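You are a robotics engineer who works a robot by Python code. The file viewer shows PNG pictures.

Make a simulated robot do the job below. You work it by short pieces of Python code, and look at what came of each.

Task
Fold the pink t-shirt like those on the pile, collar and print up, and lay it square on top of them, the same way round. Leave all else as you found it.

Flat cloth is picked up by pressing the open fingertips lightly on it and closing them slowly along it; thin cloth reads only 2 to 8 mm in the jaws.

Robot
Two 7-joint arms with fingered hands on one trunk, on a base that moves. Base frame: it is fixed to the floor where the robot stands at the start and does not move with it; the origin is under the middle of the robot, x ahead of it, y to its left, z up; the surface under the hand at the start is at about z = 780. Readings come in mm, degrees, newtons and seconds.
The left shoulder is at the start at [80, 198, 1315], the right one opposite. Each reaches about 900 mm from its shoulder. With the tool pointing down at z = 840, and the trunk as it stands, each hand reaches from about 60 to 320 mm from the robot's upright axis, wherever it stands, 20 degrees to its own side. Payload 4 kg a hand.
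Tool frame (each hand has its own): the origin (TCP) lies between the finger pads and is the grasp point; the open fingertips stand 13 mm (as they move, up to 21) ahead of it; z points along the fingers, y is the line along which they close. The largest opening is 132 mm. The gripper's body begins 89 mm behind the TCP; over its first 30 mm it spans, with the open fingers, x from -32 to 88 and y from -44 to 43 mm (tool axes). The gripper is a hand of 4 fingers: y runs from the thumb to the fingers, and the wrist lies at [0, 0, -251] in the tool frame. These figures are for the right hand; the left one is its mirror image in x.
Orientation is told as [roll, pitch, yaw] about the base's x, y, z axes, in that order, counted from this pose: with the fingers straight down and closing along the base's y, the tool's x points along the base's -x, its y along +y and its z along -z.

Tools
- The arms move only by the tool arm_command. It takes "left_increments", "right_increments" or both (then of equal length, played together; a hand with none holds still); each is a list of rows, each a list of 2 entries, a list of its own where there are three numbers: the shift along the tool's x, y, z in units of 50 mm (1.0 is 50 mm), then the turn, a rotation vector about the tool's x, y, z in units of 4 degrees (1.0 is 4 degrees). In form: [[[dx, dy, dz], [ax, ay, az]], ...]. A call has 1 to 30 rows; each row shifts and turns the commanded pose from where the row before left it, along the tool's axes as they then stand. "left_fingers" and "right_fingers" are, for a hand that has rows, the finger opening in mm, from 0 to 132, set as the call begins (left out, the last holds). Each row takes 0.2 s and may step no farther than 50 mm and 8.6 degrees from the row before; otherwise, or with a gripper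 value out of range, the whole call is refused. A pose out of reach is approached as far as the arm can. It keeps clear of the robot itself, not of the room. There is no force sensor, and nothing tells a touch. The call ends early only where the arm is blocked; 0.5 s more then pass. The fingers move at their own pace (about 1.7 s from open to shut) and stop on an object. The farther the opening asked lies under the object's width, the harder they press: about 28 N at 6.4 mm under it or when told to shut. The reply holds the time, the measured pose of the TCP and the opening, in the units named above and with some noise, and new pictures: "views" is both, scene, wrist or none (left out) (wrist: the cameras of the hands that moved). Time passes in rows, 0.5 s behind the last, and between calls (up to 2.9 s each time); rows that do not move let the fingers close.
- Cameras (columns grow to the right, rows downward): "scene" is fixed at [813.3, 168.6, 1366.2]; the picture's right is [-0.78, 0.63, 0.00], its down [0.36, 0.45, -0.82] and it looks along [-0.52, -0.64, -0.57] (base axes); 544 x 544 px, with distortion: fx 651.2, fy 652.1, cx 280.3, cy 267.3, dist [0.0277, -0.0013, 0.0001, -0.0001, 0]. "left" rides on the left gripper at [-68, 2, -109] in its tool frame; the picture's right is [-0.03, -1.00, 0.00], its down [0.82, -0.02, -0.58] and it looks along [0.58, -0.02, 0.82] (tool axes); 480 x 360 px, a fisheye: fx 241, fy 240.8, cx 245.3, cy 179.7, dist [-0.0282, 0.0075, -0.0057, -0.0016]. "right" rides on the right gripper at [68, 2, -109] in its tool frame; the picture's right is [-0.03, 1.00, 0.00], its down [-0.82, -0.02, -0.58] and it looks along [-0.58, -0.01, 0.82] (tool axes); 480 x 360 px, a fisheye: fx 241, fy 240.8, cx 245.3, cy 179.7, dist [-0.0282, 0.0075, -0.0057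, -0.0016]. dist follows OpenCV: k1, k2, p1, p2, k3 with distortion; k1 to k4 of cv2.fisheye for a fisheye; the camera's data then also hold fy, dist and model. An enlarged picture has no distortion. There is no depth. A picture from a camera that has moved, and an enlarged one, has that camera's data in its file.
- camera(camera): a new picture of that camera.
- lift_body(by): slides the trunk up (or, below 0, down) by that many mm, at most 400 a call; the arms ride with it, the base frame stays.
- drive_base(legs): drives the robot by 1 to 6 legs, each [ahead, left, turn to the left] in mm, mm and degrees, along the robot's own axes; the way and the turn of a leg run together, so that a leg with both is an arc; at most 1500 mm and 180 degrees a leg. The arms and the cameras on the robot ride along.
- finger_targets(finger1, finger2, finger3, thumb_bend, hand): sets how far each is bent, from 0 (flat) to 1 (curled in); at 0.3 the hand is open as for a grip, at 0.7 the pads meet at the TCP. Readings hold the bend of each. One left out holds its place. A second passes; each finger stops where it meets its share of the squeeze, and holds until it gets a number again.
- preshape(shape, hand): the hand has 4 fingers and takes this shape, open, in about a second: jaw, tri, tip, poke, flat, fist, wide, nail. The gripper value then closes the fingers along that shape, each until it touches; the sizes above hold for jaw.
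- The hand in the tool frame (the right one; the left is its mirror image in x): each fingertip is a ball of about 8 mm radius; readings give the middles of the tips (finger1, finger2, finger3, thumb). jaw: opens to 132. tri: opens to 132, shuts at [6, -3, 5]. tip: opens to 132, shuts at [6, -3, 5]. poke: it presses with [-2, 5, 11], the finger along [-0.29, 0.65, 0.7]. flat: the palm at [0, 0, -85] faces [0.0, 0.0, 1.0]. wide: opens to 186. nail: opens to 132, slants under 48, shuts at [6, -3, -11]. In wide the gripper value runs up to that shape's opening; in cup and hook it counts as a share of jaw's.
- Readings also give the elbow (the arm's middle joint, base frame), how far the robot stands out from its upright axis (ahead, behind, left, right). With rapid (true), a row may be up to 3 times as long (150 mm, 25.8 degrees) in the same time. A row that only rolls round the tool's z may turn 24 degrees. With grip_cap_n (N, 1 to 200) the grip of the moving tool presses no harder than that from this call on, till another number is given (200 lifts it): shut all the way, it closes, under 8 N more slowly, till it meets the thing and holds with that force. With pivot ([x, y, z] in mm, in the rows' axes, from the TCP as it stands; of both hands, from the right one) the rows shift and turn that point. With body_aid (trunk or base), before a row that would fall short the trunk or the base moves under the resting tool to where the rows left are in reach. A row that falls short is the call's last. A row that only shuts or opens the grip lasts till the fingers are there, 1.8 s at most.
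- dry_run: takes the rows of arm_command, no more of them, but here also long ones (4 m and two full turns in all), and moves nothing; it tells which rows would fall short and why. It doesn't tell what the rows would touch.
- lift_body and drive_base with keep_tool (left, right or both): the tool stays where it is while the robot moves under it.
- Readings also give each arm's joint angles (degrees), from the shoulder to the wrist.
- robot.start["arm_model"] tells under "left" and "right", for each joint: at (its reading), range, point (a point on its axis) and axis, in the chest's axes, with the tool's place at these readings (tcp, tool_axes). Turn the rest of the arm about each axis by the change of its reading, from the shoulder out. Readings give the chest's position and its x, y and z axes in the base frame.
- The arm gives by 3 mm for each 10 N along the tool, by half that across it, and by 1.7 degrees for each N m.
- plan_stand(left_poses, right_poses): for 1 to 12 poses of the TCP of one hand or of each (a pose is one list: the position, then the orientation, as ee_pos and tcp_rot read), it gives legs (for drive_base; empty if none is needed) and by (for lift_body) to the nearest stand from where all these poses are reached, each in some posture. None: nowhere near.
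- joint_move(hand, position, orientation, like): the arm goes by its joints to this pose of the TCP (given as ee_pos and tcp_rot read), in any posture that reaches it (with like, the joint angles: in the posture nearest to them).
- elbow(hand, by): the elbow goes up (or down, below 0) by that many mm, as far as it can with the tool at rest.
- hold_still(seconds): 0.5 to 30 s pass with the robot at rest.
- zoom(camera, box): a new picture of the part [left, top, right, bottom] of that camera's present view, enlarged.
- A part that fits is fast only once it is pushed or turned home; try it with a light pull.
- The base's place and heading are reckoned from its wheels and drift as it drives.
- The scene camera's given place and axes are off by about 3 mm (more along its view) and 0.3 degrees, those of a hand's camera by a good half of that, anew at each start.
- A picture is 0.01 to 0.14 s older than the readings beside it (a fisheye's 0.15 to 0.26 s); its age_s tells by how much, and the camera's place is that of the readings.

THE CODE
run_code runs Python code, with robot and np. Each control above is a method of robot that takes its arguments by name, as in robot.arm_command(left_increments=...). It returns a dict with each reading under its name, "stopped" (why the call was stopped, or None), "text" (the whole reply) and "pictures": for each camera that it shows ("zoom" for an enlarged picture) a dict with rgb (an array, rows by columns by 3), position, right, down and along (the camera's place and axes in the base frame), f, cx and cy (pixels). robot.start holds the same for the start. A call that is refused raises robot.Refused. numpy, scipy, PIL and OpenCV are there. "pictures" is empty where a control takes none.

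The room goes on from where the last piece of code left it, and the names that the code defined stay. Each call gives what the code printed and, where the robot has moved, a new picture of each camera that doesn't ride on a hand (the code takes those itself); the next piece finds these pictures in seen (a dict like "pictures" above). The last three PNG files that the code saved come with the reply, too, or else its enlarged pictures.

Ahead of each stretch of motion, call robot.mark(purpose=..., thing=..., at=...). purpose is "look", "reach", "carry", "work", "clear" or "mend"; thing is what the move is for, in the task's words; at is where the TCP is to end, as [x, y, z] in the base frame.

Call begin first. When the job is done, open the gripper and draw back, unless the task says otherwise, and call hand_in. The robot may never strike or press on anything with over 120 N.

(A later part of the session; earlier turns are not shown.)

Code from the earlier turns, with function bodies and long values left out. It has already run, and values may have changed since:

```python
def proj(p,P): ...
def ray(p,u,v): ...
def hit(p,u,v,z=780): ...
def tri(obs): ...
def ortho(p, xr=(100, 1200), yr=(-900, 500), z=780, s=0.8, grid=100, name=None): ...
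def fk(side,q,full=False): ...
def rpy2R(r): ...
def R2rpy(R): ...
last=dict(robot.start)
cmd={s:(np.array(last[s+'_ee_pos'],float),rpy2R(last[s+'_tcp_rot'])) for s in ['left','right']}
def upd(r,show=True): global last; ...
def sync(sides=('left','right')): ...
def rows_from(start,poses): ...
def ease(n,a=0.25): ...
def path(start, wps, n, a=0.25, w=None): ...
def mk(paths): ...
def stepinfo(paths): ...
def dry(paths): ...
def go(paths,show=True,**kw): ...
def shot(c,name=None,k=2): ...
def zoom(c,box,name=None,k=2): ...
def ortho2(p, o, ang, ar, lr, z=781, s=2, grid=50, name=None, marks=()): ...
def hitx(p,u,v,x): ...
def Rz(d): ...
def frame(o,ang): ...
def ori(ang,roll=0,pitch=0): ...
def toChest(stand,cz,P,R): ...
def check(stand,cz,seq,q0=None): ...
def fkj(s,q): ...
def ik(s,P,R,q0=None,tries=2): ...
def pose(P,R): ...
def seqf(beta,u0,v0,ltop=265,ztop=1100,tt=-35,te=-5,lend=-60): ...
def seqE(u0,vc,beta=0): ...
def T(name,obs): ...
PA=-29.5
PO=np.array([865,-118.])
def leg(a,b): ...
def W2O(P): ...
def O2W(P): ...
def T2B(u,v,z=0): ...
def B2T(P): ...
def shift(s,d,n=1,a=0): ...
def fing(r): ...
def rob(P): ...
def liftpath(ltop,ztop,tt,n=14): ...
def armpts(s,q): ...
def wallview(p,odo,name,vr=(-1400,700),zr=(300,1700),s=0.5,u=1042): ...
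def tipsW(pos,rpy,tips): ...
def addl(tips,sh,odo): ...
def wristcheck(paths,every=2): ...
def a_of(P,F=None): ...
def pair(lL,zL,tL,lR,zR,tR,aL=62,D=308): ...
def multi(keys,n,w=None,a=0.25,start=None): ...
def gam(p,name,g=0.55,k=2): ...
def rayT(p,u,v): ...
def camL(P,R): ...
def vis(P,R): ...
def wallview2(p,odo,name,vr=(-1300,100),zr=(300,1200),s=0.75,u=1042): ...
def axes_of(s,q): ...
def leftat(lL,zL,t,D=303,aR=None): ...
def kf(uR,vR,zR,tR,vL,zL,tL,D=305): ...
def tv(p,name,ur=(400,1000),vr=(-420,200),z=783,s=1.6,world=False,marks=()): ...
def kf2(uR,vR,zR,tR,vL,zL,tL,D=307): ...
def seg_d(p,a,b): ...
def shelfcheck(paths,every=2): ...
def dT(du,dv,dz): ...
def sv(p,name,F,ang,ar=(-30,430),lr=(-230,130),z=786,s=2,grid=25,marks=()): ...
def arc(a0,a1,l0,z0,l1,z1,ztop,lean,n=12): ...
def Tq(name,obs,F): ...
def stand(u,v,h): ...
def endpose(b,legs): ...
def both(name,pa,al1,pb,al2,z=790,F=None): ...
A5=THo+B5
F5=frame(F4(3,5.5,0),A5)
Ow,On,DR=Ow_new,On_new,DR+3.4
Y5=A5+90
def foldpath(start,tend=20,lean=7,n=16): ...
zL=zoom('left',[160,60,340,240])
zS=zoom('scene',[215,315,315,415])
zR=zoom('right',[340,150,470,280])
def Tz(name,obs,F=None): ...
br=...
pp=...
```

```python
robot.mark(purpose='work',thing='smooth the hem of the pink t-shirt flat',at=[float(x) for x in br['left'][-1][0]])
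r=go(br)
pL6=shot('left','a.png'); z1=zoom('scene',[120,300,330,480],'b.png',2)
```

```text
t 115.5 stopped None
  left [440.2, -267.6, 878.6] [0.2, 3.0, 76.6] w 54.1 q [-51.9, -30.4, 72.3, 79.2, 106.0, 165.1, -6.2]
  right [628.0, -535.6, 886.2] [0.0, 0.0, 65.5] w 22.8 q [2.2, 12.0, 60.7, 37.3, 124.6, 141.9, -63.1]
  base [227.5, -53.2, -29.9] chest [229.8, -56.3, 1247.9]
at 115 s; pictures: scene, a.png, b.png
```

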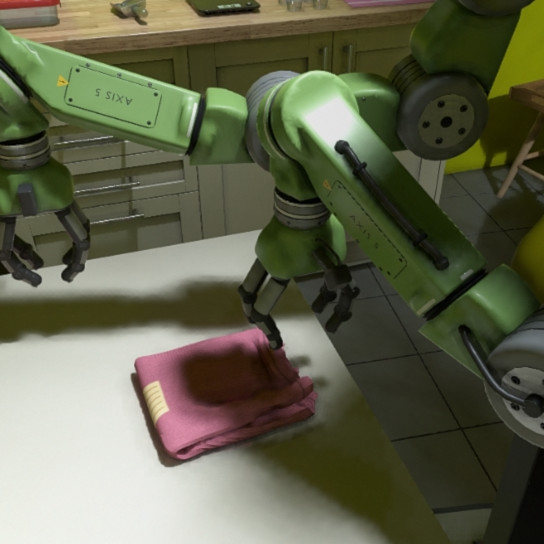

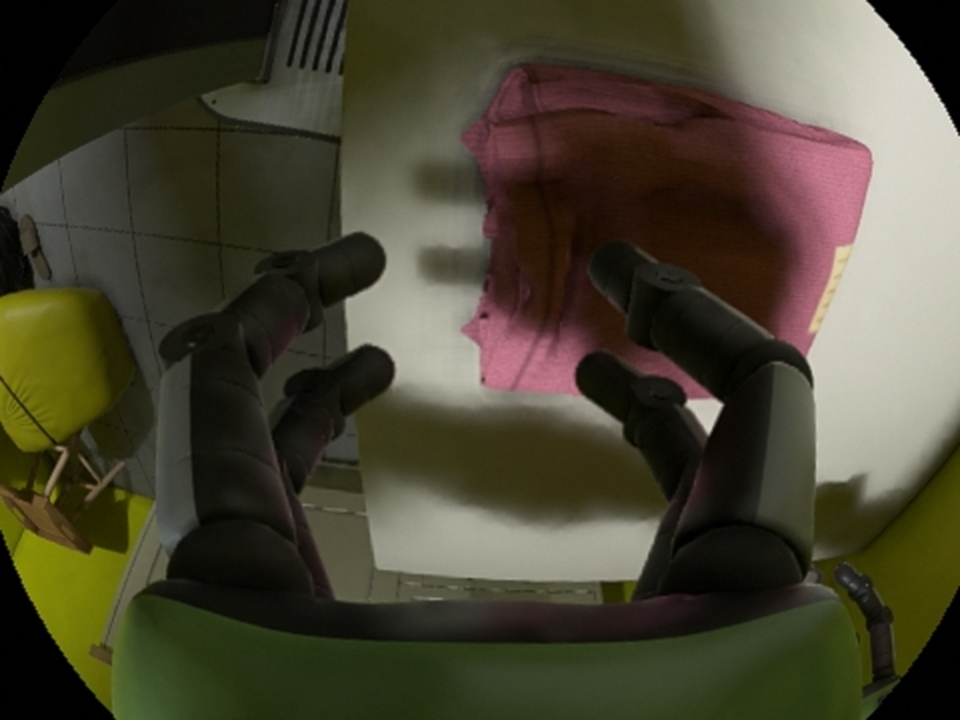

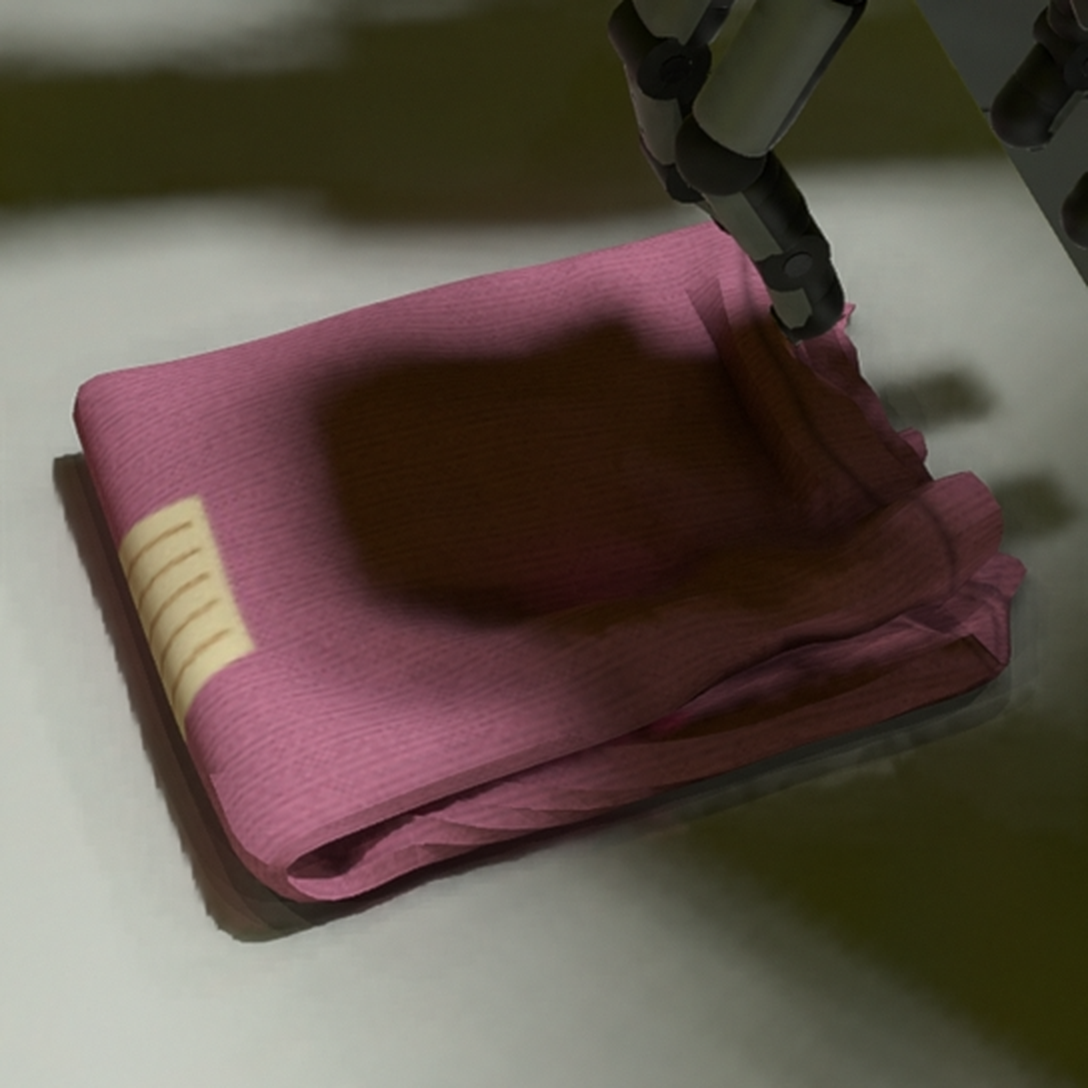

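```python
sp,lL,lR=3,52,-55
k1={'left':(F5(204,lL,858),ori(Y5,10,sp)),'right':(F5(204,lR,858),ori(Y5,10,-sp))}
pp=multi([k1],8)
t=robot.dry_run(**mk(pp))['text']; print(t[:100]); stepinfo(pp); shelfcheck(pp,2)
if 'every row' in t:
    robot.mark(purpose='reach',thing='fold edge of the pink t-shirt',at=[float(x) for x in F5(205,0,794)])
    r=go(pp,left_fingers=36,right_fingers=36)
    pL7=shot('left'); pR7=shot('right'); pS7=shot('scene')
    sv(pL7,'a.png',F5,A5,ar=(0,290),lr=(-130,130),z=795,s=2.5); sv(pR7,'b.png',F5,A5,ar=(0,290),lr=(-130,130),z=795,s=2.5); gam(pR7,'c.png',0.8)
```

```text
every row is in reach
left fingertips at the last pose, as now bent (base frame): [[587.0, -249.0, 8
left_increments 8 max step 28.0 deg 1.6
right_increments 8 max step 25.7 deg 2.4
left
   2: j2=-27 d=[419 421 455 381 232 232]
   4: j2=-22 d=[419 421 430 353 196 196]
   6: j2=-13 d=[419 421 398 324 178 178]
   8: j2=-6 d=[419 421 375 307 172 172]
right
   2: j2=9 d=[440 440 330 265 153 153]
   4: j2=2 d=[440 441 346 278 163 163]
   6: j2=-4 d=[440 441 359 292 174 174]
   8: j2=-7 d=[440 441 366 298 181 181]
t 118.2 stopped None
  left [615.3, -273.3, 857.6] [10.1, 2.8, 76.2] w 36.2 q [-22.6, -11.3, 77.2, 41.8, 127.4, 150.1, -19.9]
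  right [592.2, -381.3, 858.4] [10.0, -2.8, 76.4] w 36.5 q [-12.5, -7.6, 79.1, 33.5, 117.2, 153.8, -68.4]
  base [227.5, -53.2, -29.9] chest [230.5, -56.2, 1247.9]
at 118 s; pictures: scene, a.png, b.png, c.png
```

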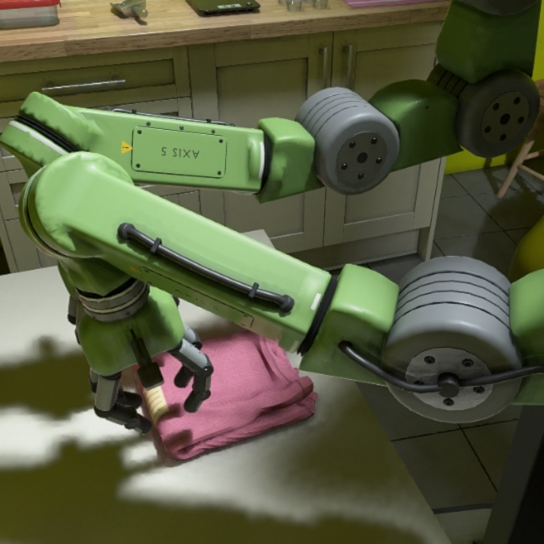

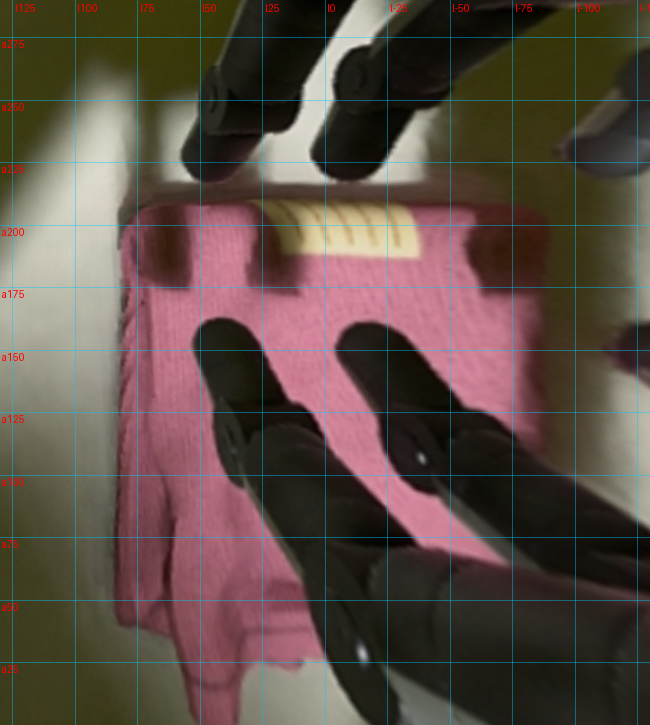

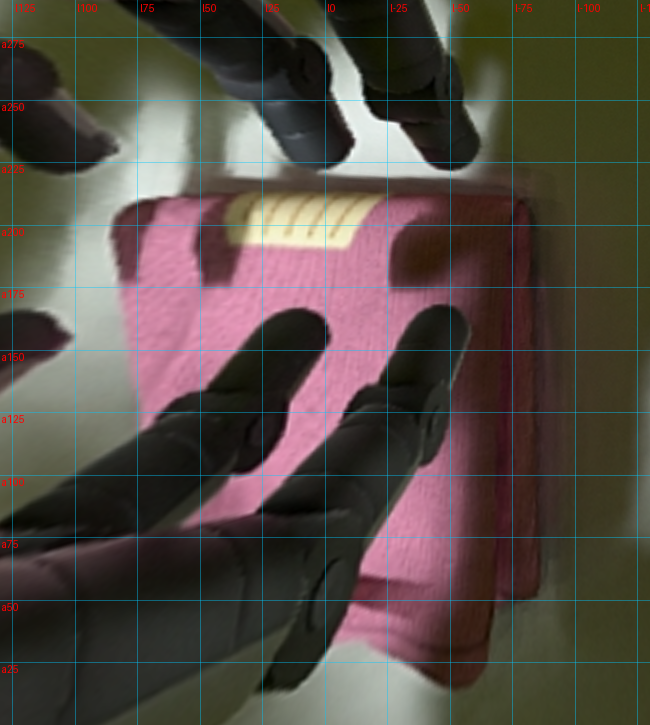

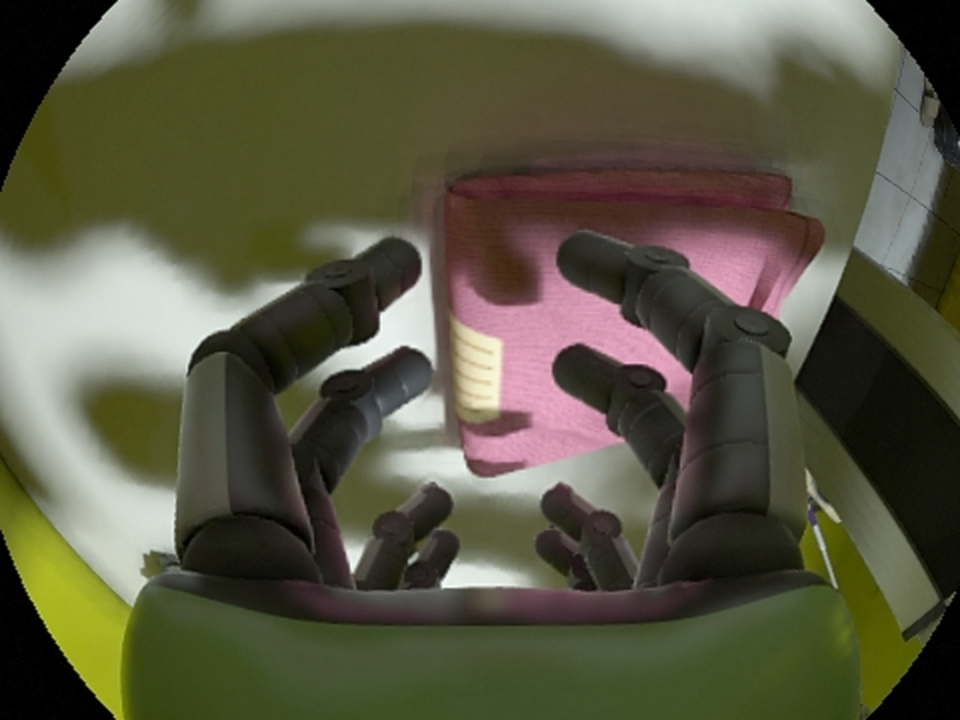

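```python
lL,lR=52,-54
k1={'left':(F5(208,lL,825),ori(Y5,8,sp)),'right':(F5(209,lR,825),ori(Y5,8,-sp))}
k2={'left':(F5(208.5,lL,793),ori(Y5,7,sp)),'right':(F5(209.5,lR,793),ori(Y5,7,-sp))}
pp=multi([k1,k2],6)
t=robot.dry_run(**mk(pp))['text']; print(t[:100]); stepinfo(pp)
hold=lambda n=1:{s:shift(s,[0,0,0],n) for s in ('left','right')}
if 'every row' in t:
    r=go(pp)
    pL8=shot('left','a.png'); pR8=shot('right','b.png'); z1=zoom('scene',[100,330,260,490],'c.png',2)
```

```text
every row is in reach
left fingertips at the last pose, as now bent (base frame): [[601.0, -252.0, 7
left_increments 6 max step 13.3 deg 0.8
right_increments 6 max step 13.3 deg 0.8
t 119.9 stopped None
  left [621.3, -276.4, 797.5] [7.1, 3.2, 76.4] w 36.4 q [-23.3, -9.7, 62.8, 50.5, 136.0, 136.3, -9.9]
  right [598.7, -379.9, 797.5] [7.0, -2.6, 76.6] w 37.1 q [-12.8, -8.1, 68.6, 39.3, 131.0, 136.2, -54.7]
  base [227.5, -53.2, -29.9] chest [228.1, -53.9, 1248.0]
at 120 s; pictures: scene, a.png, b.png, c.png
```

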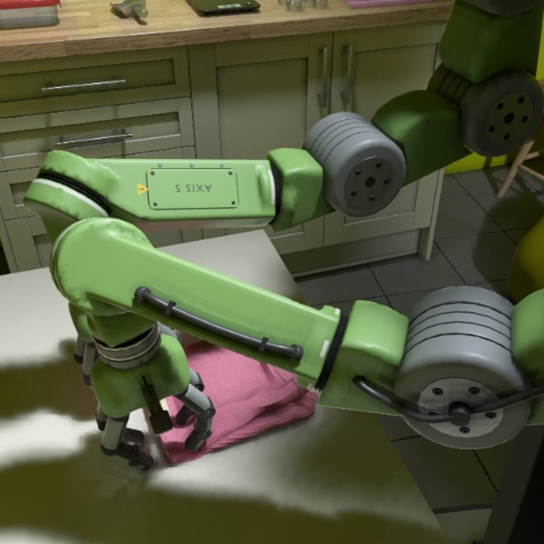

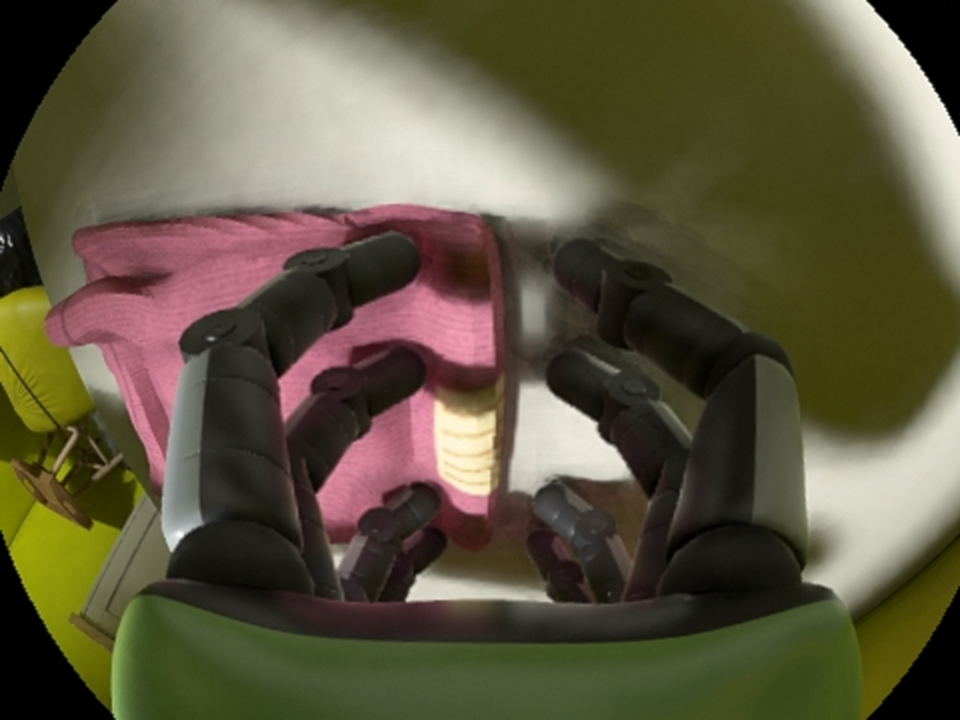

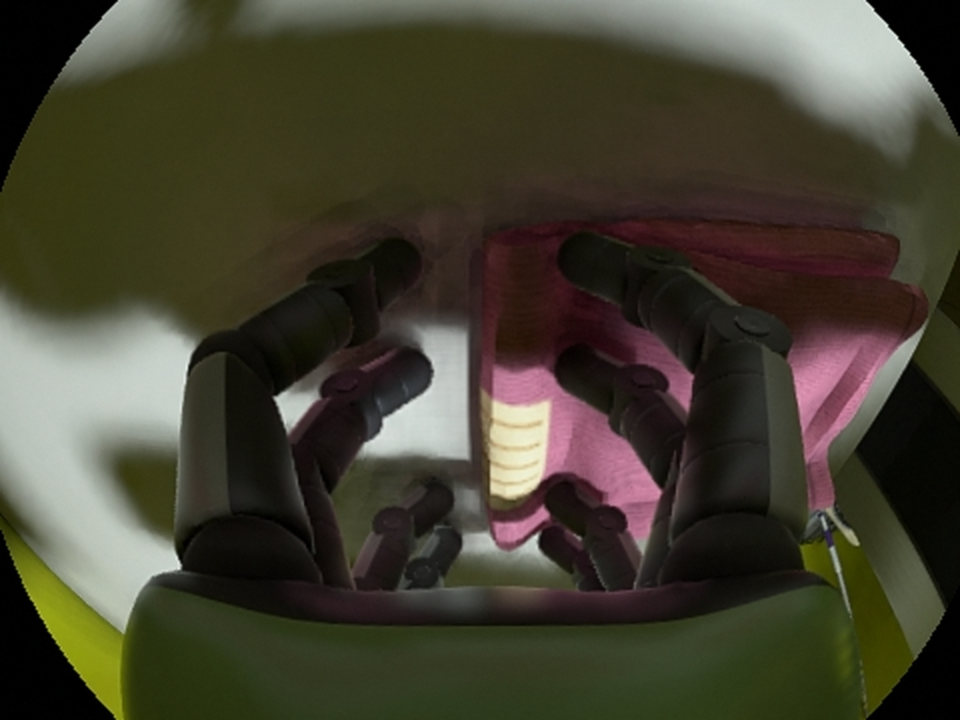

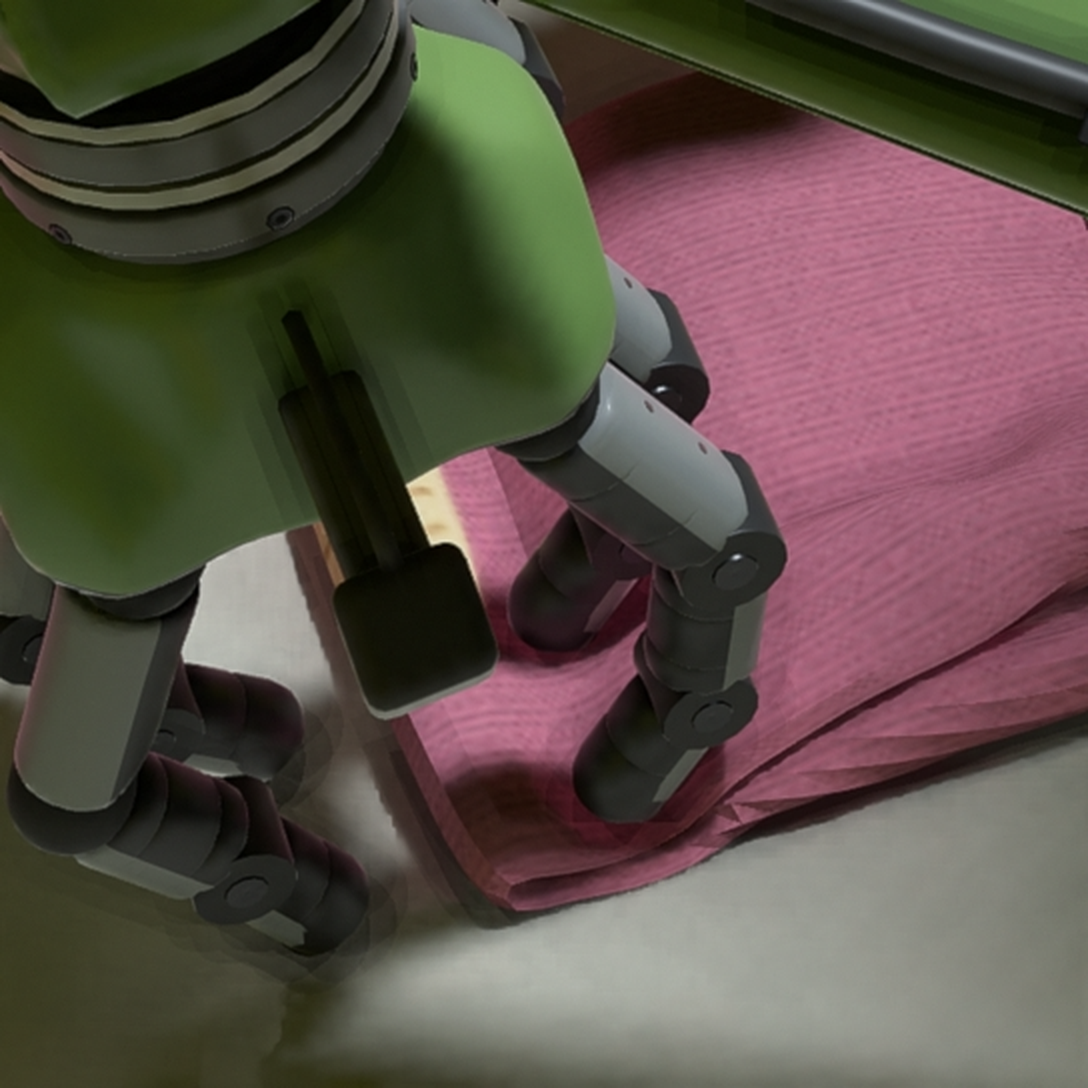

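```python
r=go(hold(),left_fingers=20,right_fingers=20,show=False); print(r['left_grip_width'],r['right_grip_width'])
r=go(hold(),left_fingers=9,right_fingers=9,show=False); print(r['left_grip_width'],r['right_grip_width'],r['left_fingertips'])
r=go(hold(),left_fingers=0,right_fingers=0)
print(r['left_fingertips'],r['right_fingertips'])
zL=zoom('left',[170,80,320,230]); gam(zL,'a.png',0.7); zR=zoom('right',[170,80,320,230]); gam(zR,'b.png',0.6); z1=zoom('scene',[100,330,260,490],'c.png',2)
```

```text
17.8 21.6
10.7 11.8 [[-17.9, 8.0, 1.7], [17.6, 9.4, 2.9], [17.8, -9.5, 3.4], [-17.8, -8.8, 2.5]]
t 123.1 stopped None
  left [620.5, -277.7, 797.7] [7.1, 3.4, 76.3] w 9.6 q [-23.2, -9.8, 62.6, 50.8, 136.4, 136.1, -9.8]
  right [598.7, -379.5, 797.9] [6.9, -3.0, 76.5] w 9.6 q [-12.6, -8.1, 68.7, 39.4, 131.3, 136.4, -54.8]
  base [227.5, -53.2, -29.9] chest [227.8, -54.6, 1248.2]
[[-18.6, 7.3, 1.9], [17.6, 9.4, 2.9], [18.0, -8.2, 3.4], [-18.9, -8.2, 3.5]] [[17.5, 7.7, 2.6], [-17.6, 8.5, 2.4], [-18.6, -6.8, 2.0], [18.1, -7.7, 3.3]]
at 124 s; pictures: scene, a.png, b.png, c.png
```

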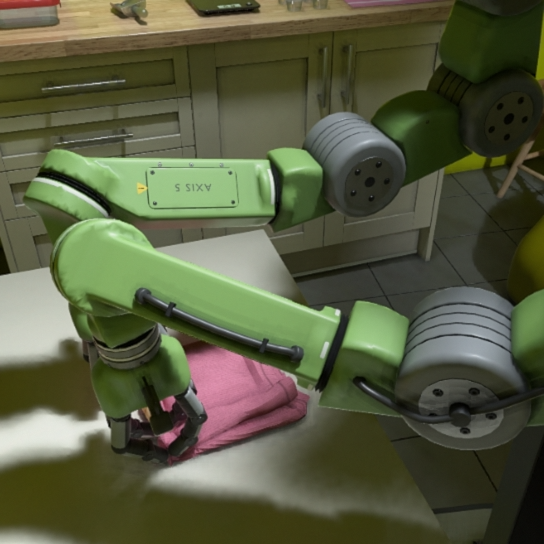

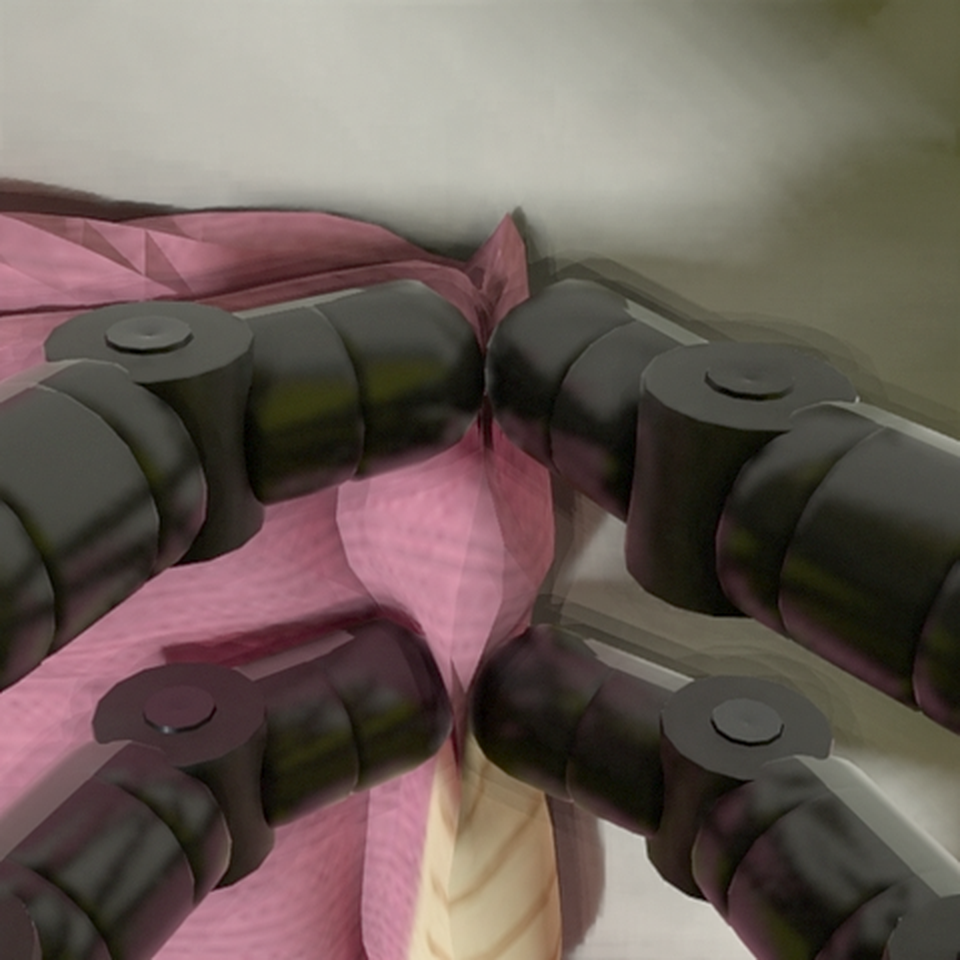

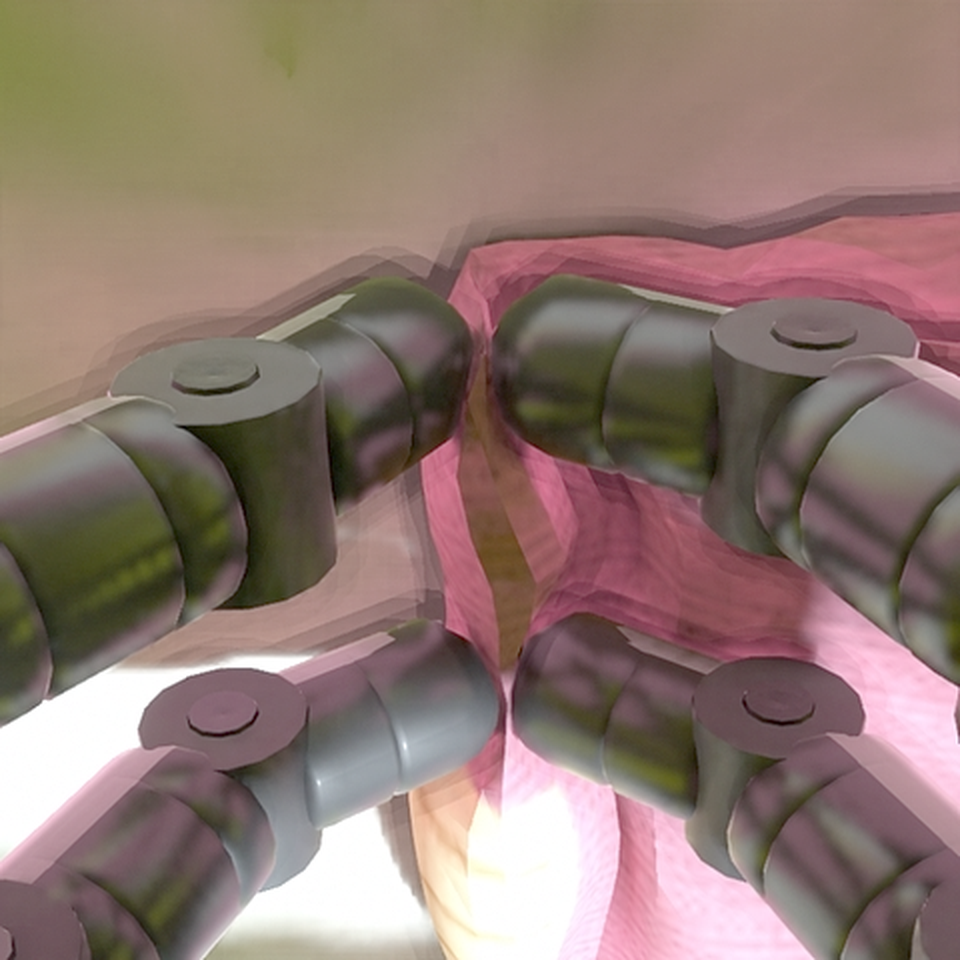

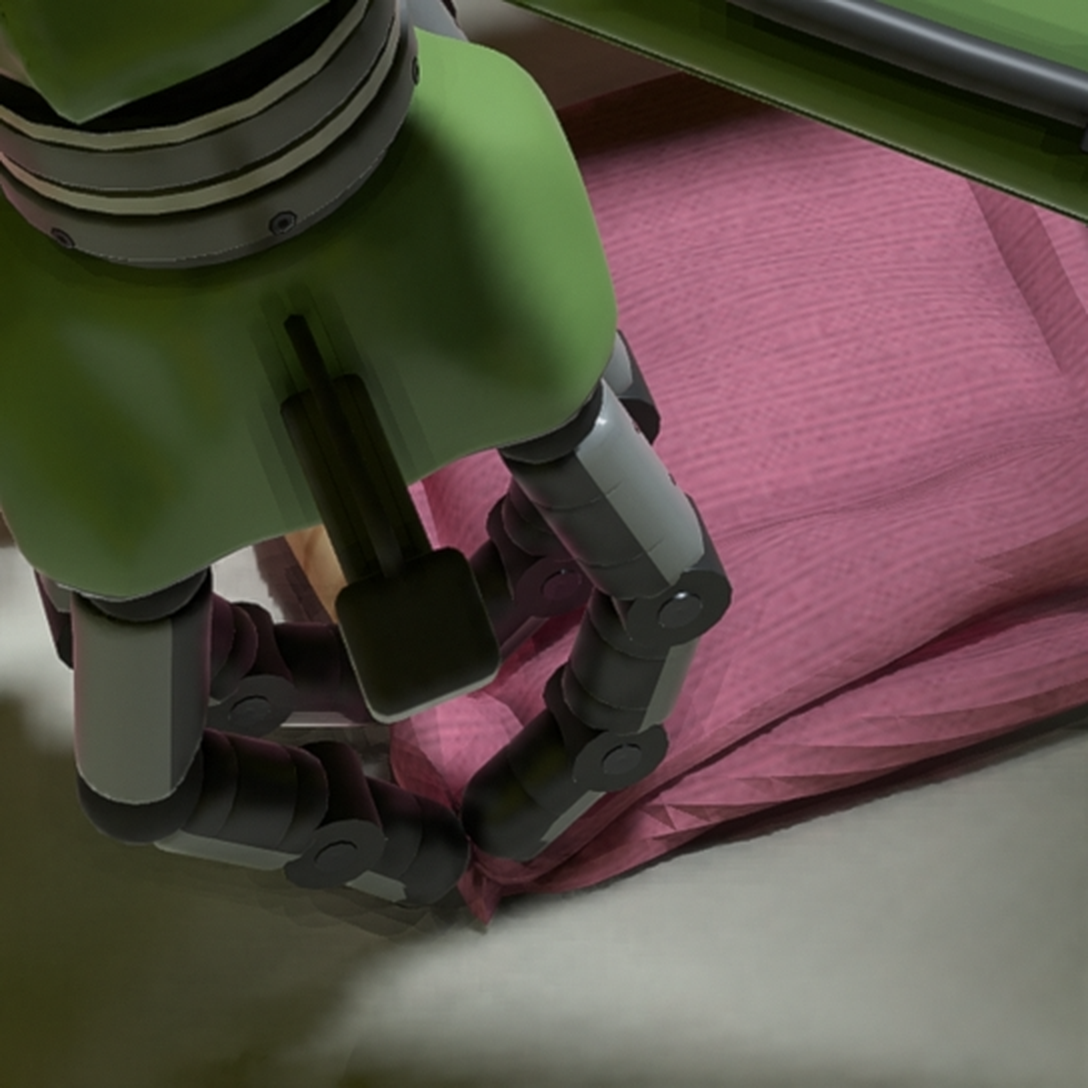

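```python
AP=PA+DR; FP=frame(W2O(np.r_[PO[:2],0]),AP)
HW=53
def pair(C,ang,tilt,sp=3,hw=None):
    hw=hw or HW
    l=Rz(ang)@np.array([0,1.,0])
    return {'left':(C+hw*l,ori(ang+90,-tilt,sp)),'right':(C-hw*l,ori(ang+90,-tilt,-sp))}
print('pile heading',AP,'strip heading',A5,'pile centre in F5',np.round(a_of(FP(0,0,0),F5)))
lift=[pair(F5(203,-1,840),A5,2),pair(F5(178,-1,905),A5,18),pair(F5(150,-1,970),A5,36),pair(F5(140,10,1015),A5,48)]
carry=[pair(F5(150,150,1035),(A5+AP)/2,52),pair(FP(-140,-15,1045),AP,55),pair(FP(0,0,1045),AP,55),pair(FP(100,0,1040),AP,55)]
lay=[pair(FP(105,0,1005),AP,55),pair(FP(40,0,995),AP,55),pair(FP(-35,0,950),AP,55),pair(FP(-80,0,895),AP,52),pair(FP(-98,0,850),AP,50)]
pp=multi(lift+carry+lay,30,a=0.01)
print(robot.dry_run(**mk(pp))['text'][:700]); shelfcheck(pp,2)
print([tuple(np.round(B2T(P)).astype(int).tolist()) for P,_ in pp['right'][1::2]])
```

```text
pile heading -27.15 strip heading -13.65 pile centre in F5 [404. 282.   0.]
left hand would fall short: row 13, 14, 29, 30 (row 13: the arm would meet the robot's body; short by 40.0 mm and 1.0 degrees; another posture of the arm reaches the last pose; with body_aid the robot looks for a place from which the rows are in reach)
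right hand would fall short: row 13, 14, 30 (row 13: the arm would meet the other arm; short by 13.0 mm and 0.0 degrees; the last pose is in reach with the trunk moved by 100.0 mm; with body_aid the robot looks for a place from which the rows are in reach)
left fingertips at the last pose, as now bent (base frame): [[808.0, 12.0, 841.0], [791.0, -20.0, 841.0], [801.0, -25.0, 854.0], [817.0, 7.0, 852.0]]
right fingertips at the last pose, as no
left
   2: j2=-23 d=[419 421 428 350 189 189]
   4: j2=-36 d=[419 421 458 375 215 215]
   6: j2=-44 d=[419 421 475 400 274 263]
   8: j2=-54 d=[419 421 498 425 309 280]
   10: j2=-65 d=[419 421 557 478 320 288]
   12: j2=-64 d=[419 421 581 528 337 305]
   14: j2=-54 d=[419 421 543 498 355 329]
   16: j2=-18 d=[419 421 491 467 362 341]
   18: j2=-6 d=[419 421 477 435 329 320]
   20: j2=6 d=[419 421 451 400 302 302]
   22: j2=18 d=[419 416 420 372 288 288]
   24: j2=26 d=[419 406 410 404 304 304]
   26: j2=14 d=[419 419 439 447 327 327]
   28: j2=2 d=[419 421 462 484 354 354]
   30: j2=-9 d=[419 421 483 514 383 383]
right
   2: j2=-29 d=[440 441 448 364 185 185]
   4: j2=-47 d=[440 441 512 415 209 209]
   6: j2=-57 d=[440 441 570 467 266 257]
   8: j2=-60 d=[440 441 592 497 302 274]
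   10: j2=-57 d=[440 441 555 476 312 280]
   12: j2=-45 d=[440 441 515 446 307 273]
   14: j2=-25 d=[440 441 471 408 299 269]
   16: j2=-7 d=[440 441 430 369 285 262]
   18: j2=6 d=[440 441 387 323 237 228]
   20: j2=20 d=[440 433 334 270 195 196]
   22: j2=36 d=[440 397 278 221 173 179]
   24: j2=27 d=[440 420 318 264 208 211]
   26: j2=11 d=[440 440 382 328 251 251]
   28: j2=2 d=[440 441 427 381 306 306]
   30: j2=-1 d=[440 441 453 419 361 361]
[(668, -165, 866), (642, -168, 925), (620, -167, 982), (609, -139, 1022), (604, -51, 1032), (617, 24, 1038), (654, 100, 1043), (710, 143, 1045), (786, 141, 1045), (868, 129, 1045), (943, 116, 1040), (914, 121, 999), (838, 134, 972), (781, 143, 919), (748, 149, 850)]
at 124 s; pictures: scene
```

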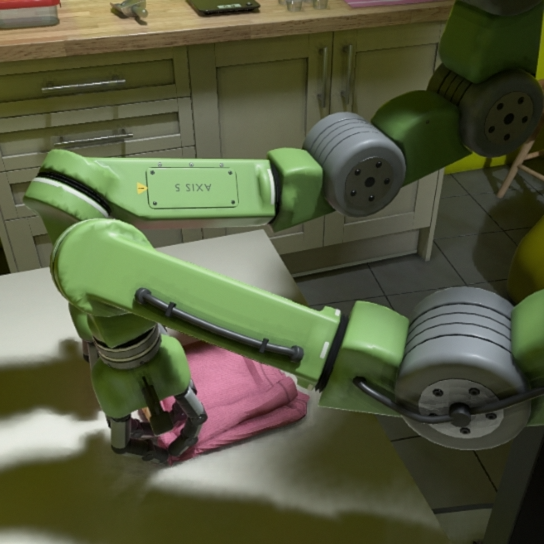

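```python
def armz(paths,every=2):
    b=last['robot x, y, heading']; cz=last['chest position'][2]
    for s,ps in paths.items():
        q=np.array(last[s+'_joint angles']); out=[]
        for i,(P,R) in enumerate(ps):
            p,r_=toChest(b,cz,P,R); q,e=ik(s,p,r_,q,tries=1)
            if i%every==every-1 or i==len(ps)-1:
                _,_,pts=fk(s,q,True); W=[B2T(Rz(b[2])@x+[b[0],b[1],cz]) for x in pts]
                out.append(f'{i+1}: q{np.round(q).astype(int)} j3{np.round(W[2]).astype(int)} j4{np.round(W[3]).astype(int)} j6{np.round(W[5]).astype(int)} e{e:.0f}')
        print(s,*out,sep='\n   ')
lift=[pair(F5(209,-1,840),A5,0),pair(F5(208,-1,905),A5,16),pair(F5(212,0,970),A5,32),pair(F5(225,15,1020),A5,42)]
carry=[pair(F5(262,140,1038),(A5+AP)/2,47),pair(FP(-80,-12,1045),AP,50),pair(FP(10,0,1045),AP,52),pair(FP(100,0,1040),AP,55)]
for te in (50,40,30):
    lay=[pair(FP(105,0,1005),AP,55),pair(FP(40,0,995),AP,55-(55-te)*.2),pair(FP(-35,0,950),AP,55-(55-te)*.5),pair(FP(-80,0,895),AP,55-(55-te)*.8),pair(FP(-98,0,850),AP,te)]
    pp=multi(lift+carry+lay,30,a=0.01)
    print(te,robot.dry_run(**mk(pp))['text'].split('left fingertips')[0])
    if te==40: armz(pp,3); shelfcheck(pp,2)
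```

```text
50 left hand would fall short: row 22, 26, 27, 28, 29, 30 (row 22: joint 5 at its end (1 is at the shoulder); short by 6.0 mm and 0.0 degrees; another posture of the arm reaches the last pose; with body_aid the robot looks for a place from which the rows are in reach)
right hand would fall short: row 30 (row 30: the arm would meet the other arm; short by 21.0 mm and 0.0 degrees; the last pose is in reach with the trunk moved by 100.0 mm; with body_aid the robot looks for a place from which the rows are in reach)

40 left hand would fall short: row 22, 30 (row 22: joint 5 at its end (1 is at the shoulder); short by 6.0 mm and 0.0 degrees; another posture of the arm reaches the last pose; with body_aid the robot looks for a place from which the rows are in reach)

left
   3: q[-32 -23  77  64 121 137  -7] j3[ 303  258 1094] j4[ 416  149 1023] j6[ 623  -49 1133] e0
   6: q[-42 -32  83  76 105 132  -1] j3[ 298  284 1106] j4[ 388  160 1029] j6[ 543  -56 1184] e0
   9: q[-37 -42  85  91 106 123  -6] j3[ 277  297 1123] j4[ 369  190 1025] j6[ 528    5 1211] e0
   12: q[-10 -51  78 110 133 111 -21] j3[ 230  261 1142] j4[ 330  220 1009] j6[ 546  132 1209] e0
   15: q[ 24 -47  78 106 161 110 -46] j3[ 230  188 1134] j4[ 345  211 1008] j6[ 573  257 1208] e0
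   18: q[ 24 -19  63  95 163 110 -47] j3[ 297  201 1089] j4[437 230 993] j6[ 658  278 1201] e0
   21: q[ 19  16  24  98 163 103 -41] j3[ 395  217 1087] j4[530 234 981] j6[ 757  262 1185] e0
   24: q[ 22  24 -11 127 161 109 -45] j3[ 417  223 1095] j4[489 234 939] j6[ 709  271 1150] e0
   27: q[ 26  11 -12 139 161 114 -51] j3[ 380  219 1083] j4[411 227 914] j6[ 638  284 1113] e0
   30: q[ 28  -1 -12 136 163 107 -53] j3[ 349  211 1080] j4[347 211 909] j6[ 611  285 1047] e5
right
   3: q[-11 -28  82  63 135 133 -52] j3[ 187 -173 1101] j4[ 343 -176 1029] j6[ 632 -181 1133] e0
   6: q[-10 -40  80  90 144 121 -44] j3[ 159 -171 1120] j4[ 295 -175 1015] j6[ 552 -183 1184] e0
   9: q[-24 -37  79  96 138 114 -28] j3[ 167 -194 1115] j4[ 302 -167 1013] j6[ 532 -120 1211] e0
   12: q[-46 -25  77  82 118 113  -9] j3[ 208 -213 1096] j4[ 337 -127 1021] j6[ 538    9 1209] e0
   15: q[-59  -3  69  61 106 113   6] j3[ 261 -180 1081] j4[ 377  -56 1048] j6[ 555  136 1208] e0
   18: q[-54  17  56  49 113 100  13] j3[ 302 -142 1088] j4[ 430  -28 1072] j6[ 638  158 1201] e0
   21: q[-46  36  39  37 121  82  21] j3[ 349 -119 1113] j4[ 491  -23 1105] j6[ 737  143 1185] e0
   24: q[-50  24  45  44 119  87  21] j3[ 320 -133 1095] j4[ 454  -30 1067] j6[ 689  150 1150] e0
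   27: q[-56   9  52  52 116  96  21] j3[ 285 -156 1083] j4[ 404  -43 1031] j6[ 618  161 1113] e0
   30: q[-59   3  48  53 120  94  28] j3[ 273 -168 1081] j4[ 378  -56 1003] j6[ 587  166 1042] e0
left
   2: j2=-19 d=[419 421 412 336 183 183]
   4: j2=-27 d=[419 421 431 346 173 173]
   6: j2=-32 d=[419 421 442 356 192 192]
   8: j2=-37 d=[419 421 453 362 199 187]
   10: j2=-47 d=[419 421 492 390 197 183]
   12: j2=-51 d=[419 421 520 417 227 213]
   14: j2=-50 d=[419 421 518 429 283 271]
   16: j2=-36 d=[419 421 494 423 320 310]
   18: j2=-19 d=[419 421 464 397 304 302]
   20: j2=4 d=[419 421 433 374 293 291]
   22: j2=32 d=[419 396 397 386 293 293]
   24: j2=24 d=[419 410 417 413 312 312]
   26: j2=15 d=[419 419 438 446 333 333]
   28: j2=7 d=[419 421 455 480 364 364]
   30: j2=-1 d=[419 421 468 504 391 391]
right
   2: j2=-22 d=[440 441 424 344 181 181]
   4: j2=-34 d=[440 441 463 369 168 168]
   6: j2=-40 d=[440 441 492 391 185 185]
   8: j2=-39 d=[440 441 493 390 191 181]
   10: j2=-34 d=[440 441 479 380 189 175]
   12: j2=-25 d=[440 441 454 365 185 170]
   14: j2=-10 d=[440 441 422 345 208 194]
   16: j2=4 d=[440 441 389 321 228 218]
   18: j2=17 d=[440 437 349 282 199 199]
   20: j2=31 d=[440 412 299 237 176 183]
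   22: j2=36 d=[440 396 287 237 191 194]
   24: j2=24 d=[440 428 333 276 209 211]
   26: j2=13 d=[440 439 377 320 240 240]
   28: j2=6 d=[440 441 411 360 280 280]
   30: j2=3 d=[440 441 433 391 322 322]
30 left hand would fall short: row 22 (row 22: joint 5 at its end (1 is at the shoulder); short by 6.0 mm and 0.0 degrees; another posture of the arm reaches the last pose; with body_aid the robot looks for a place from which the rows are in reach)
at 124 s; pictures: scene
```

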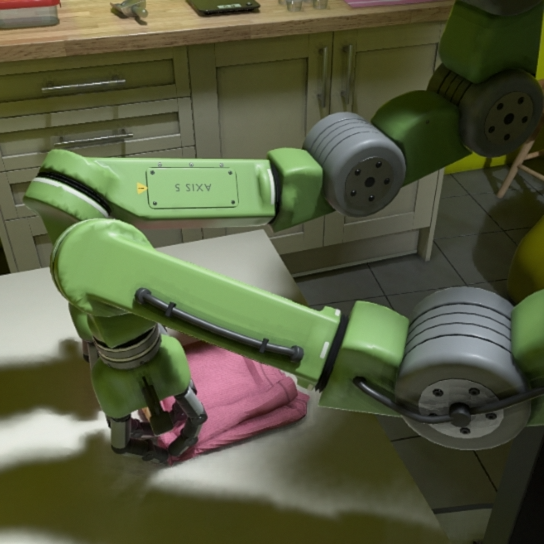

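```python
def plan_all(tt,te,dl=0,da=0,dang=0,n=30):
    A=AP+dang; G=frame(FP(da,dl,0),A)
    lift=[pair(F5(209,-1,840),A5,0),pair(F5(208,-1,905),A5,16),pair(F5(212,0,970),A5,30),pair(F5(225,15,1020),A5,40)]
    carry=[pair(F5(262,140,1038),(A5+A)/2,43),pair(G(-80,-12,1045),A,tt),pair(G(10,0,1045),A,tt),pair(G(100,0,1040),A,tt)]
    lay=[pair(G(108,0,1005),A,tt),pair(G(40,0,995),A,tt-(tt-te)*.2),pair(G(-35,0,950),A,tt-(tt-te)*.5),pair(G(-80,0,895),A,tt-(tt-te)*.8),pair(G(-98,0,850),A,te)]
    return multi(lift+carry+lay,n,a=0.01)
for tt,te,dl,da,dang in ((46,32,0,0,0),(46,32,12,10,-2),(42,30,0,0,0),(42,30,12,10,-2),(42,30,-12,-10,2)):
    pp=plan_all(tt,te,dl,da,dang)
    print(tt,te,dl,da,dang,robot.dry_run(**mk(pp))['text'].split('left fingertips')[0])
pp=plan_all(44,31); shelfcheck(pp,1); armz(pp,4)
```

```text
46 32 0 0 0 every row is in reach

46 32 12 10 -2 every row is in reach

42 30 0 0 0 every row is in reach

42 30 12 10 -2 every row is in reach

42 30 -12 -10 2 every row is in reach

left
   1: j2=-14 d=[419 421 404 337 207 207]
   2: j2=-18 d=[419 421 412 336 183 183]
   3: j2=-23 d=[419 421 422 341 174 174]
   4: j2=-27 d=[419 421 430 345 173 173]
   5: j2=-30 d=[419 421 434 347 177 177]
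   6: j2=-32 d=[419 421 436 349 185 184]
   7: j2=-34 d=[419 421 439 350 190 182]
   8: j2=-38 d=[419 421 449 356 187 177]
   9: j2=-42 d=[419 421 465 366 181 170]
   10: j2=-47 d=[419 421 484 381 186 175]
   11: j2=-49 d=[419 421 497 393 200 189]
   12: j2=-50 d=[419 421 502 401 218 208]
   13: j2=-50 d=[419 421 503 408 247 237]
   14: j2=-49 d=[419 421 496 410 276 267]
   15: j2=-45 d=[419 421 484 408 300 291]
   16: j2=-39 d=[419 421 470 401 308 301]
   17: j2=-32 d=[419 421 451 386 301 298]
   18: j2=-23 d=[419 421 430 368 292 292]
   19: j2=-14 d=[419 421 409 351 288 288]
   20: j2=-4 d=[419 421 386 334 281 281]
   21: j2=2 d=[419 421 372 325 277 276]
   22: j2=2 d=[419 421 383 338 283 283]
   23: j2=-3 d=[419 421 396 348 287 287]
   24: j2=-12 d=[419 421 419 364 295 295]
   25: j2=-20 d=[419 421 437 380 303 303]
   26: j2=-26 d=[419 421 457 398 313 313]
   27: j2=-32 d=[419 421 475 416 326 326]
   28: j2=-36 d=[419 421 491 433 341 341]
   29: j2=-39 d=[419 421 503 448 357 357]
   30: j2=-40 d=[419 421 512 462 374 374]
right
   1: j2=-15 d=[440 441 406 338 206 206]
   2: j2=-22 d=[440 441 423 344 181 181]
   3: j2=-28 d=[440 441 444 357 170 170]
   4: j2=-33 d=[440 441 462 368 167 167]
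   5: j2=-37 d=[440 441 475 377 170 170]
   6: j2=-39 d=[440 441 484 383 177 177]
   7: j2=-39 d=[440 441 484 381 181 175]
   8: j2=-38 d=[440 441 481 378 181 172]
   9: j2=-35 d=[440 441 473 372 178 167]
   10: j2=-32 d=[440 441 463 365 175 164]
   11: j2=-27 d=[440 441 450 357 172 160]
   12: j2=-21 d=[440 441 435 346 168 157]
   13: j2=-14 d=[440 441 419 335 177 166]
   14: j2=-6 d=[440 441 402 323 193 183]
   15: j2=2 d=[440 441 384 311 207 198]
   16: j2=9 d=[440 441 367 296 207 202]
   17: j2=15 d=[440 438 345 274 192 191]
   18: j2=23 d=[440 430 318 249 175 177]
   19: j2=31 d=[440 412 290 224 160 169]
   20: j2=40 d=[440 387 259 196 147 162]
   21: j2=46 d=[440 369 237 178 140 156]
   22: j2=47 d=[440 368 242 192 158 169]
   23: j2=41 d=[440 384 263 208 167 172]
   24: j2=31 d=[440 411 296 236 177 184]
   25: j2=25 d=[440 426 320 259 190 193]
   26: j2=19 d=[440 434 343 283 208 208]
   27: j2=14 d=[440 439 363 305 226 226]
   28: j2=10 d=[440 440 381 326 247 247]
   29: j2=8 d=[440 441 396 345 268 268]
   30: j2=7 d=[440 441 407 361 291 291]
left
   4: q[-35 -27  80  68 116 136  -5] j3[ 299  268 1098] j4[ 404  153 1026] j6[ 594  -52 1154] e0
   8: q[-40 -38  87  83 102 129  -6] j3[ 288  293 1115] j4[ 381  173 1035] j6[ 532  -23 1217] e0
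   12: q[ -6 -50  83 105 133 118 -28] j3[ 228  253 1140] j4[ 344  214 1019] j6[ 561  141 1223] e0
   16: q[ 26 -39  85  91 158 118 -53] j3[ 247  186 1118] j4[ 389  221 1027] j6[ 616  278 1226] e0
   20: q[ 19  -4  75  59 160 105 -44] j3[ 338  210 1081] j4[ 507  231 1059] j6[ 764  264 1224] e0
   24: q[ 20 -12  72  67 160 105 -46] j3[ 315  207 1084] j4[ 476  230 1030] j6[ 740  268 1183] e0
   28: q[ 25 -36  73  83 161 106 -52] j3[ 253  189 1113] j4[379 218 999] j6[ 654  283 1119] e0
   30: q[ 27 -40  67  85 163 101 -52] j3[ 247  185 1119] j4[352 212 986] j6[ 640  286 1065] e0
right
   4: q[-11 -33  82  72 138 130 -50] j3[ 174 -172 1108] j4[ 324 -176 1025] j6[ 603 -182 1154] e0
   8: q[-18 -38  81  93 141 119 -36] j3[ 164 -184 1115] j4[ 306 -171 1019] j6[ 540 -149 1217] e0
   12: q[-46 -21  80  76 117 119 -12] j3[ 216 -208 1092] j4[ 350 -118 1035] j6[ 552   17 1223] e0
   16: q[-57   9  67  51 109 116   5] j3[ 285 -156 1083] j4[ 406  -35 1075] j6[ 595  155 1225] e0
   20: q[-46  40  42  33 125  95  12] j3[ 356 -115 1120] j4[ 499  -21 1130] j6[ 743  141 1224] e0
   24: q[-47  31  45  37 125  96  13] j3[ 337 -125 1104] j4[ 478  -26 1098] j6[ 719  144 1183] e0
   28: q[-54  10  53  48 122 105  16] j3[ 289 -154 1083] j4[ 413  -42 1041] j6[ 633  157 1119] e0
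   30: q[-56   7  49  49 126 101  21] j3[ 282 -160 1082] j4[ 398  -50 1019] j6[ 618  159 1065] e0
at 124 s; pictures: scene
```

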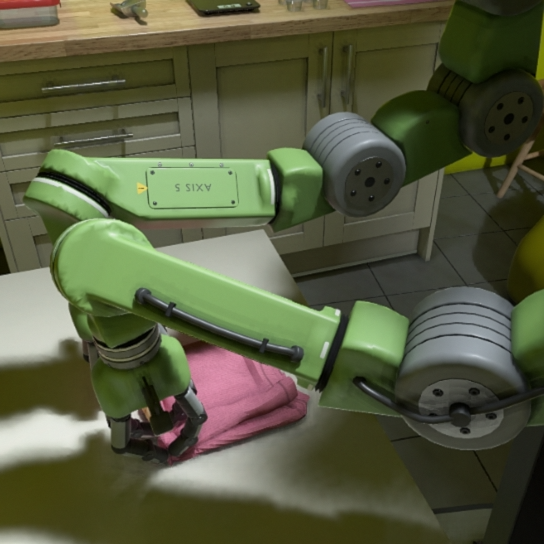

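```python
lift=[pair(F5(209,-1,840),A5,0),pair(F5(208,-1,905),A5,16),pair(F5(212,0,970),A5,30),pair(F5(225,12,1025),A5,41)]
pl=multi(lift,15,a=0.2)
t=robot.dry_run(**mk(pl))['text']; print(t[:60]); stepinfo(pl); print([int(P[2]) for P,_ in pl['left']])
if 'every row' in t:
    robot.mark(purpose='carry',thing='folded pink t-shirt',at=[float(x) for x in FP(-98,0,850)])
    r=go({s:v[:7] for s,v in pl.items()})
    pL9=shot('left','a.png'); pR9=shot('right','b.png'); z1=zoom('scene',[60,240,330,490],'c.png',2)
```

```text
every row is in reach
left fingertips at the last pose, as n
left_increments 15 max step 19.6 deg 4.1
right_increments 15 max step 19.6 deg 4.1
[799, 812, 829, 848, 864, 880, 896, 914, 932, 952, 971, 990, 1007, 1019, 1025]
t 125.6 stopped None
  left [621.0, -274.4, 893.7] [-13.9, 2.9, 76.5] w 9.3 q [-32.6, -25.9, 77.7, 67.6, 118.7, 137.7, -6.4]
  right [597.0, -377.5, 896.7] [-13.9, -3.0, 76.1] w 9.5 q [-12.1, -29.9, 81.4, 67.6, 134.6, 133.3, -51.5]
  base [227.5, -53.2, -29.9] chest [228.8, -55.5, 1247.2]
at 126 s; pictures: scene, a.png, b.png, c.png
```

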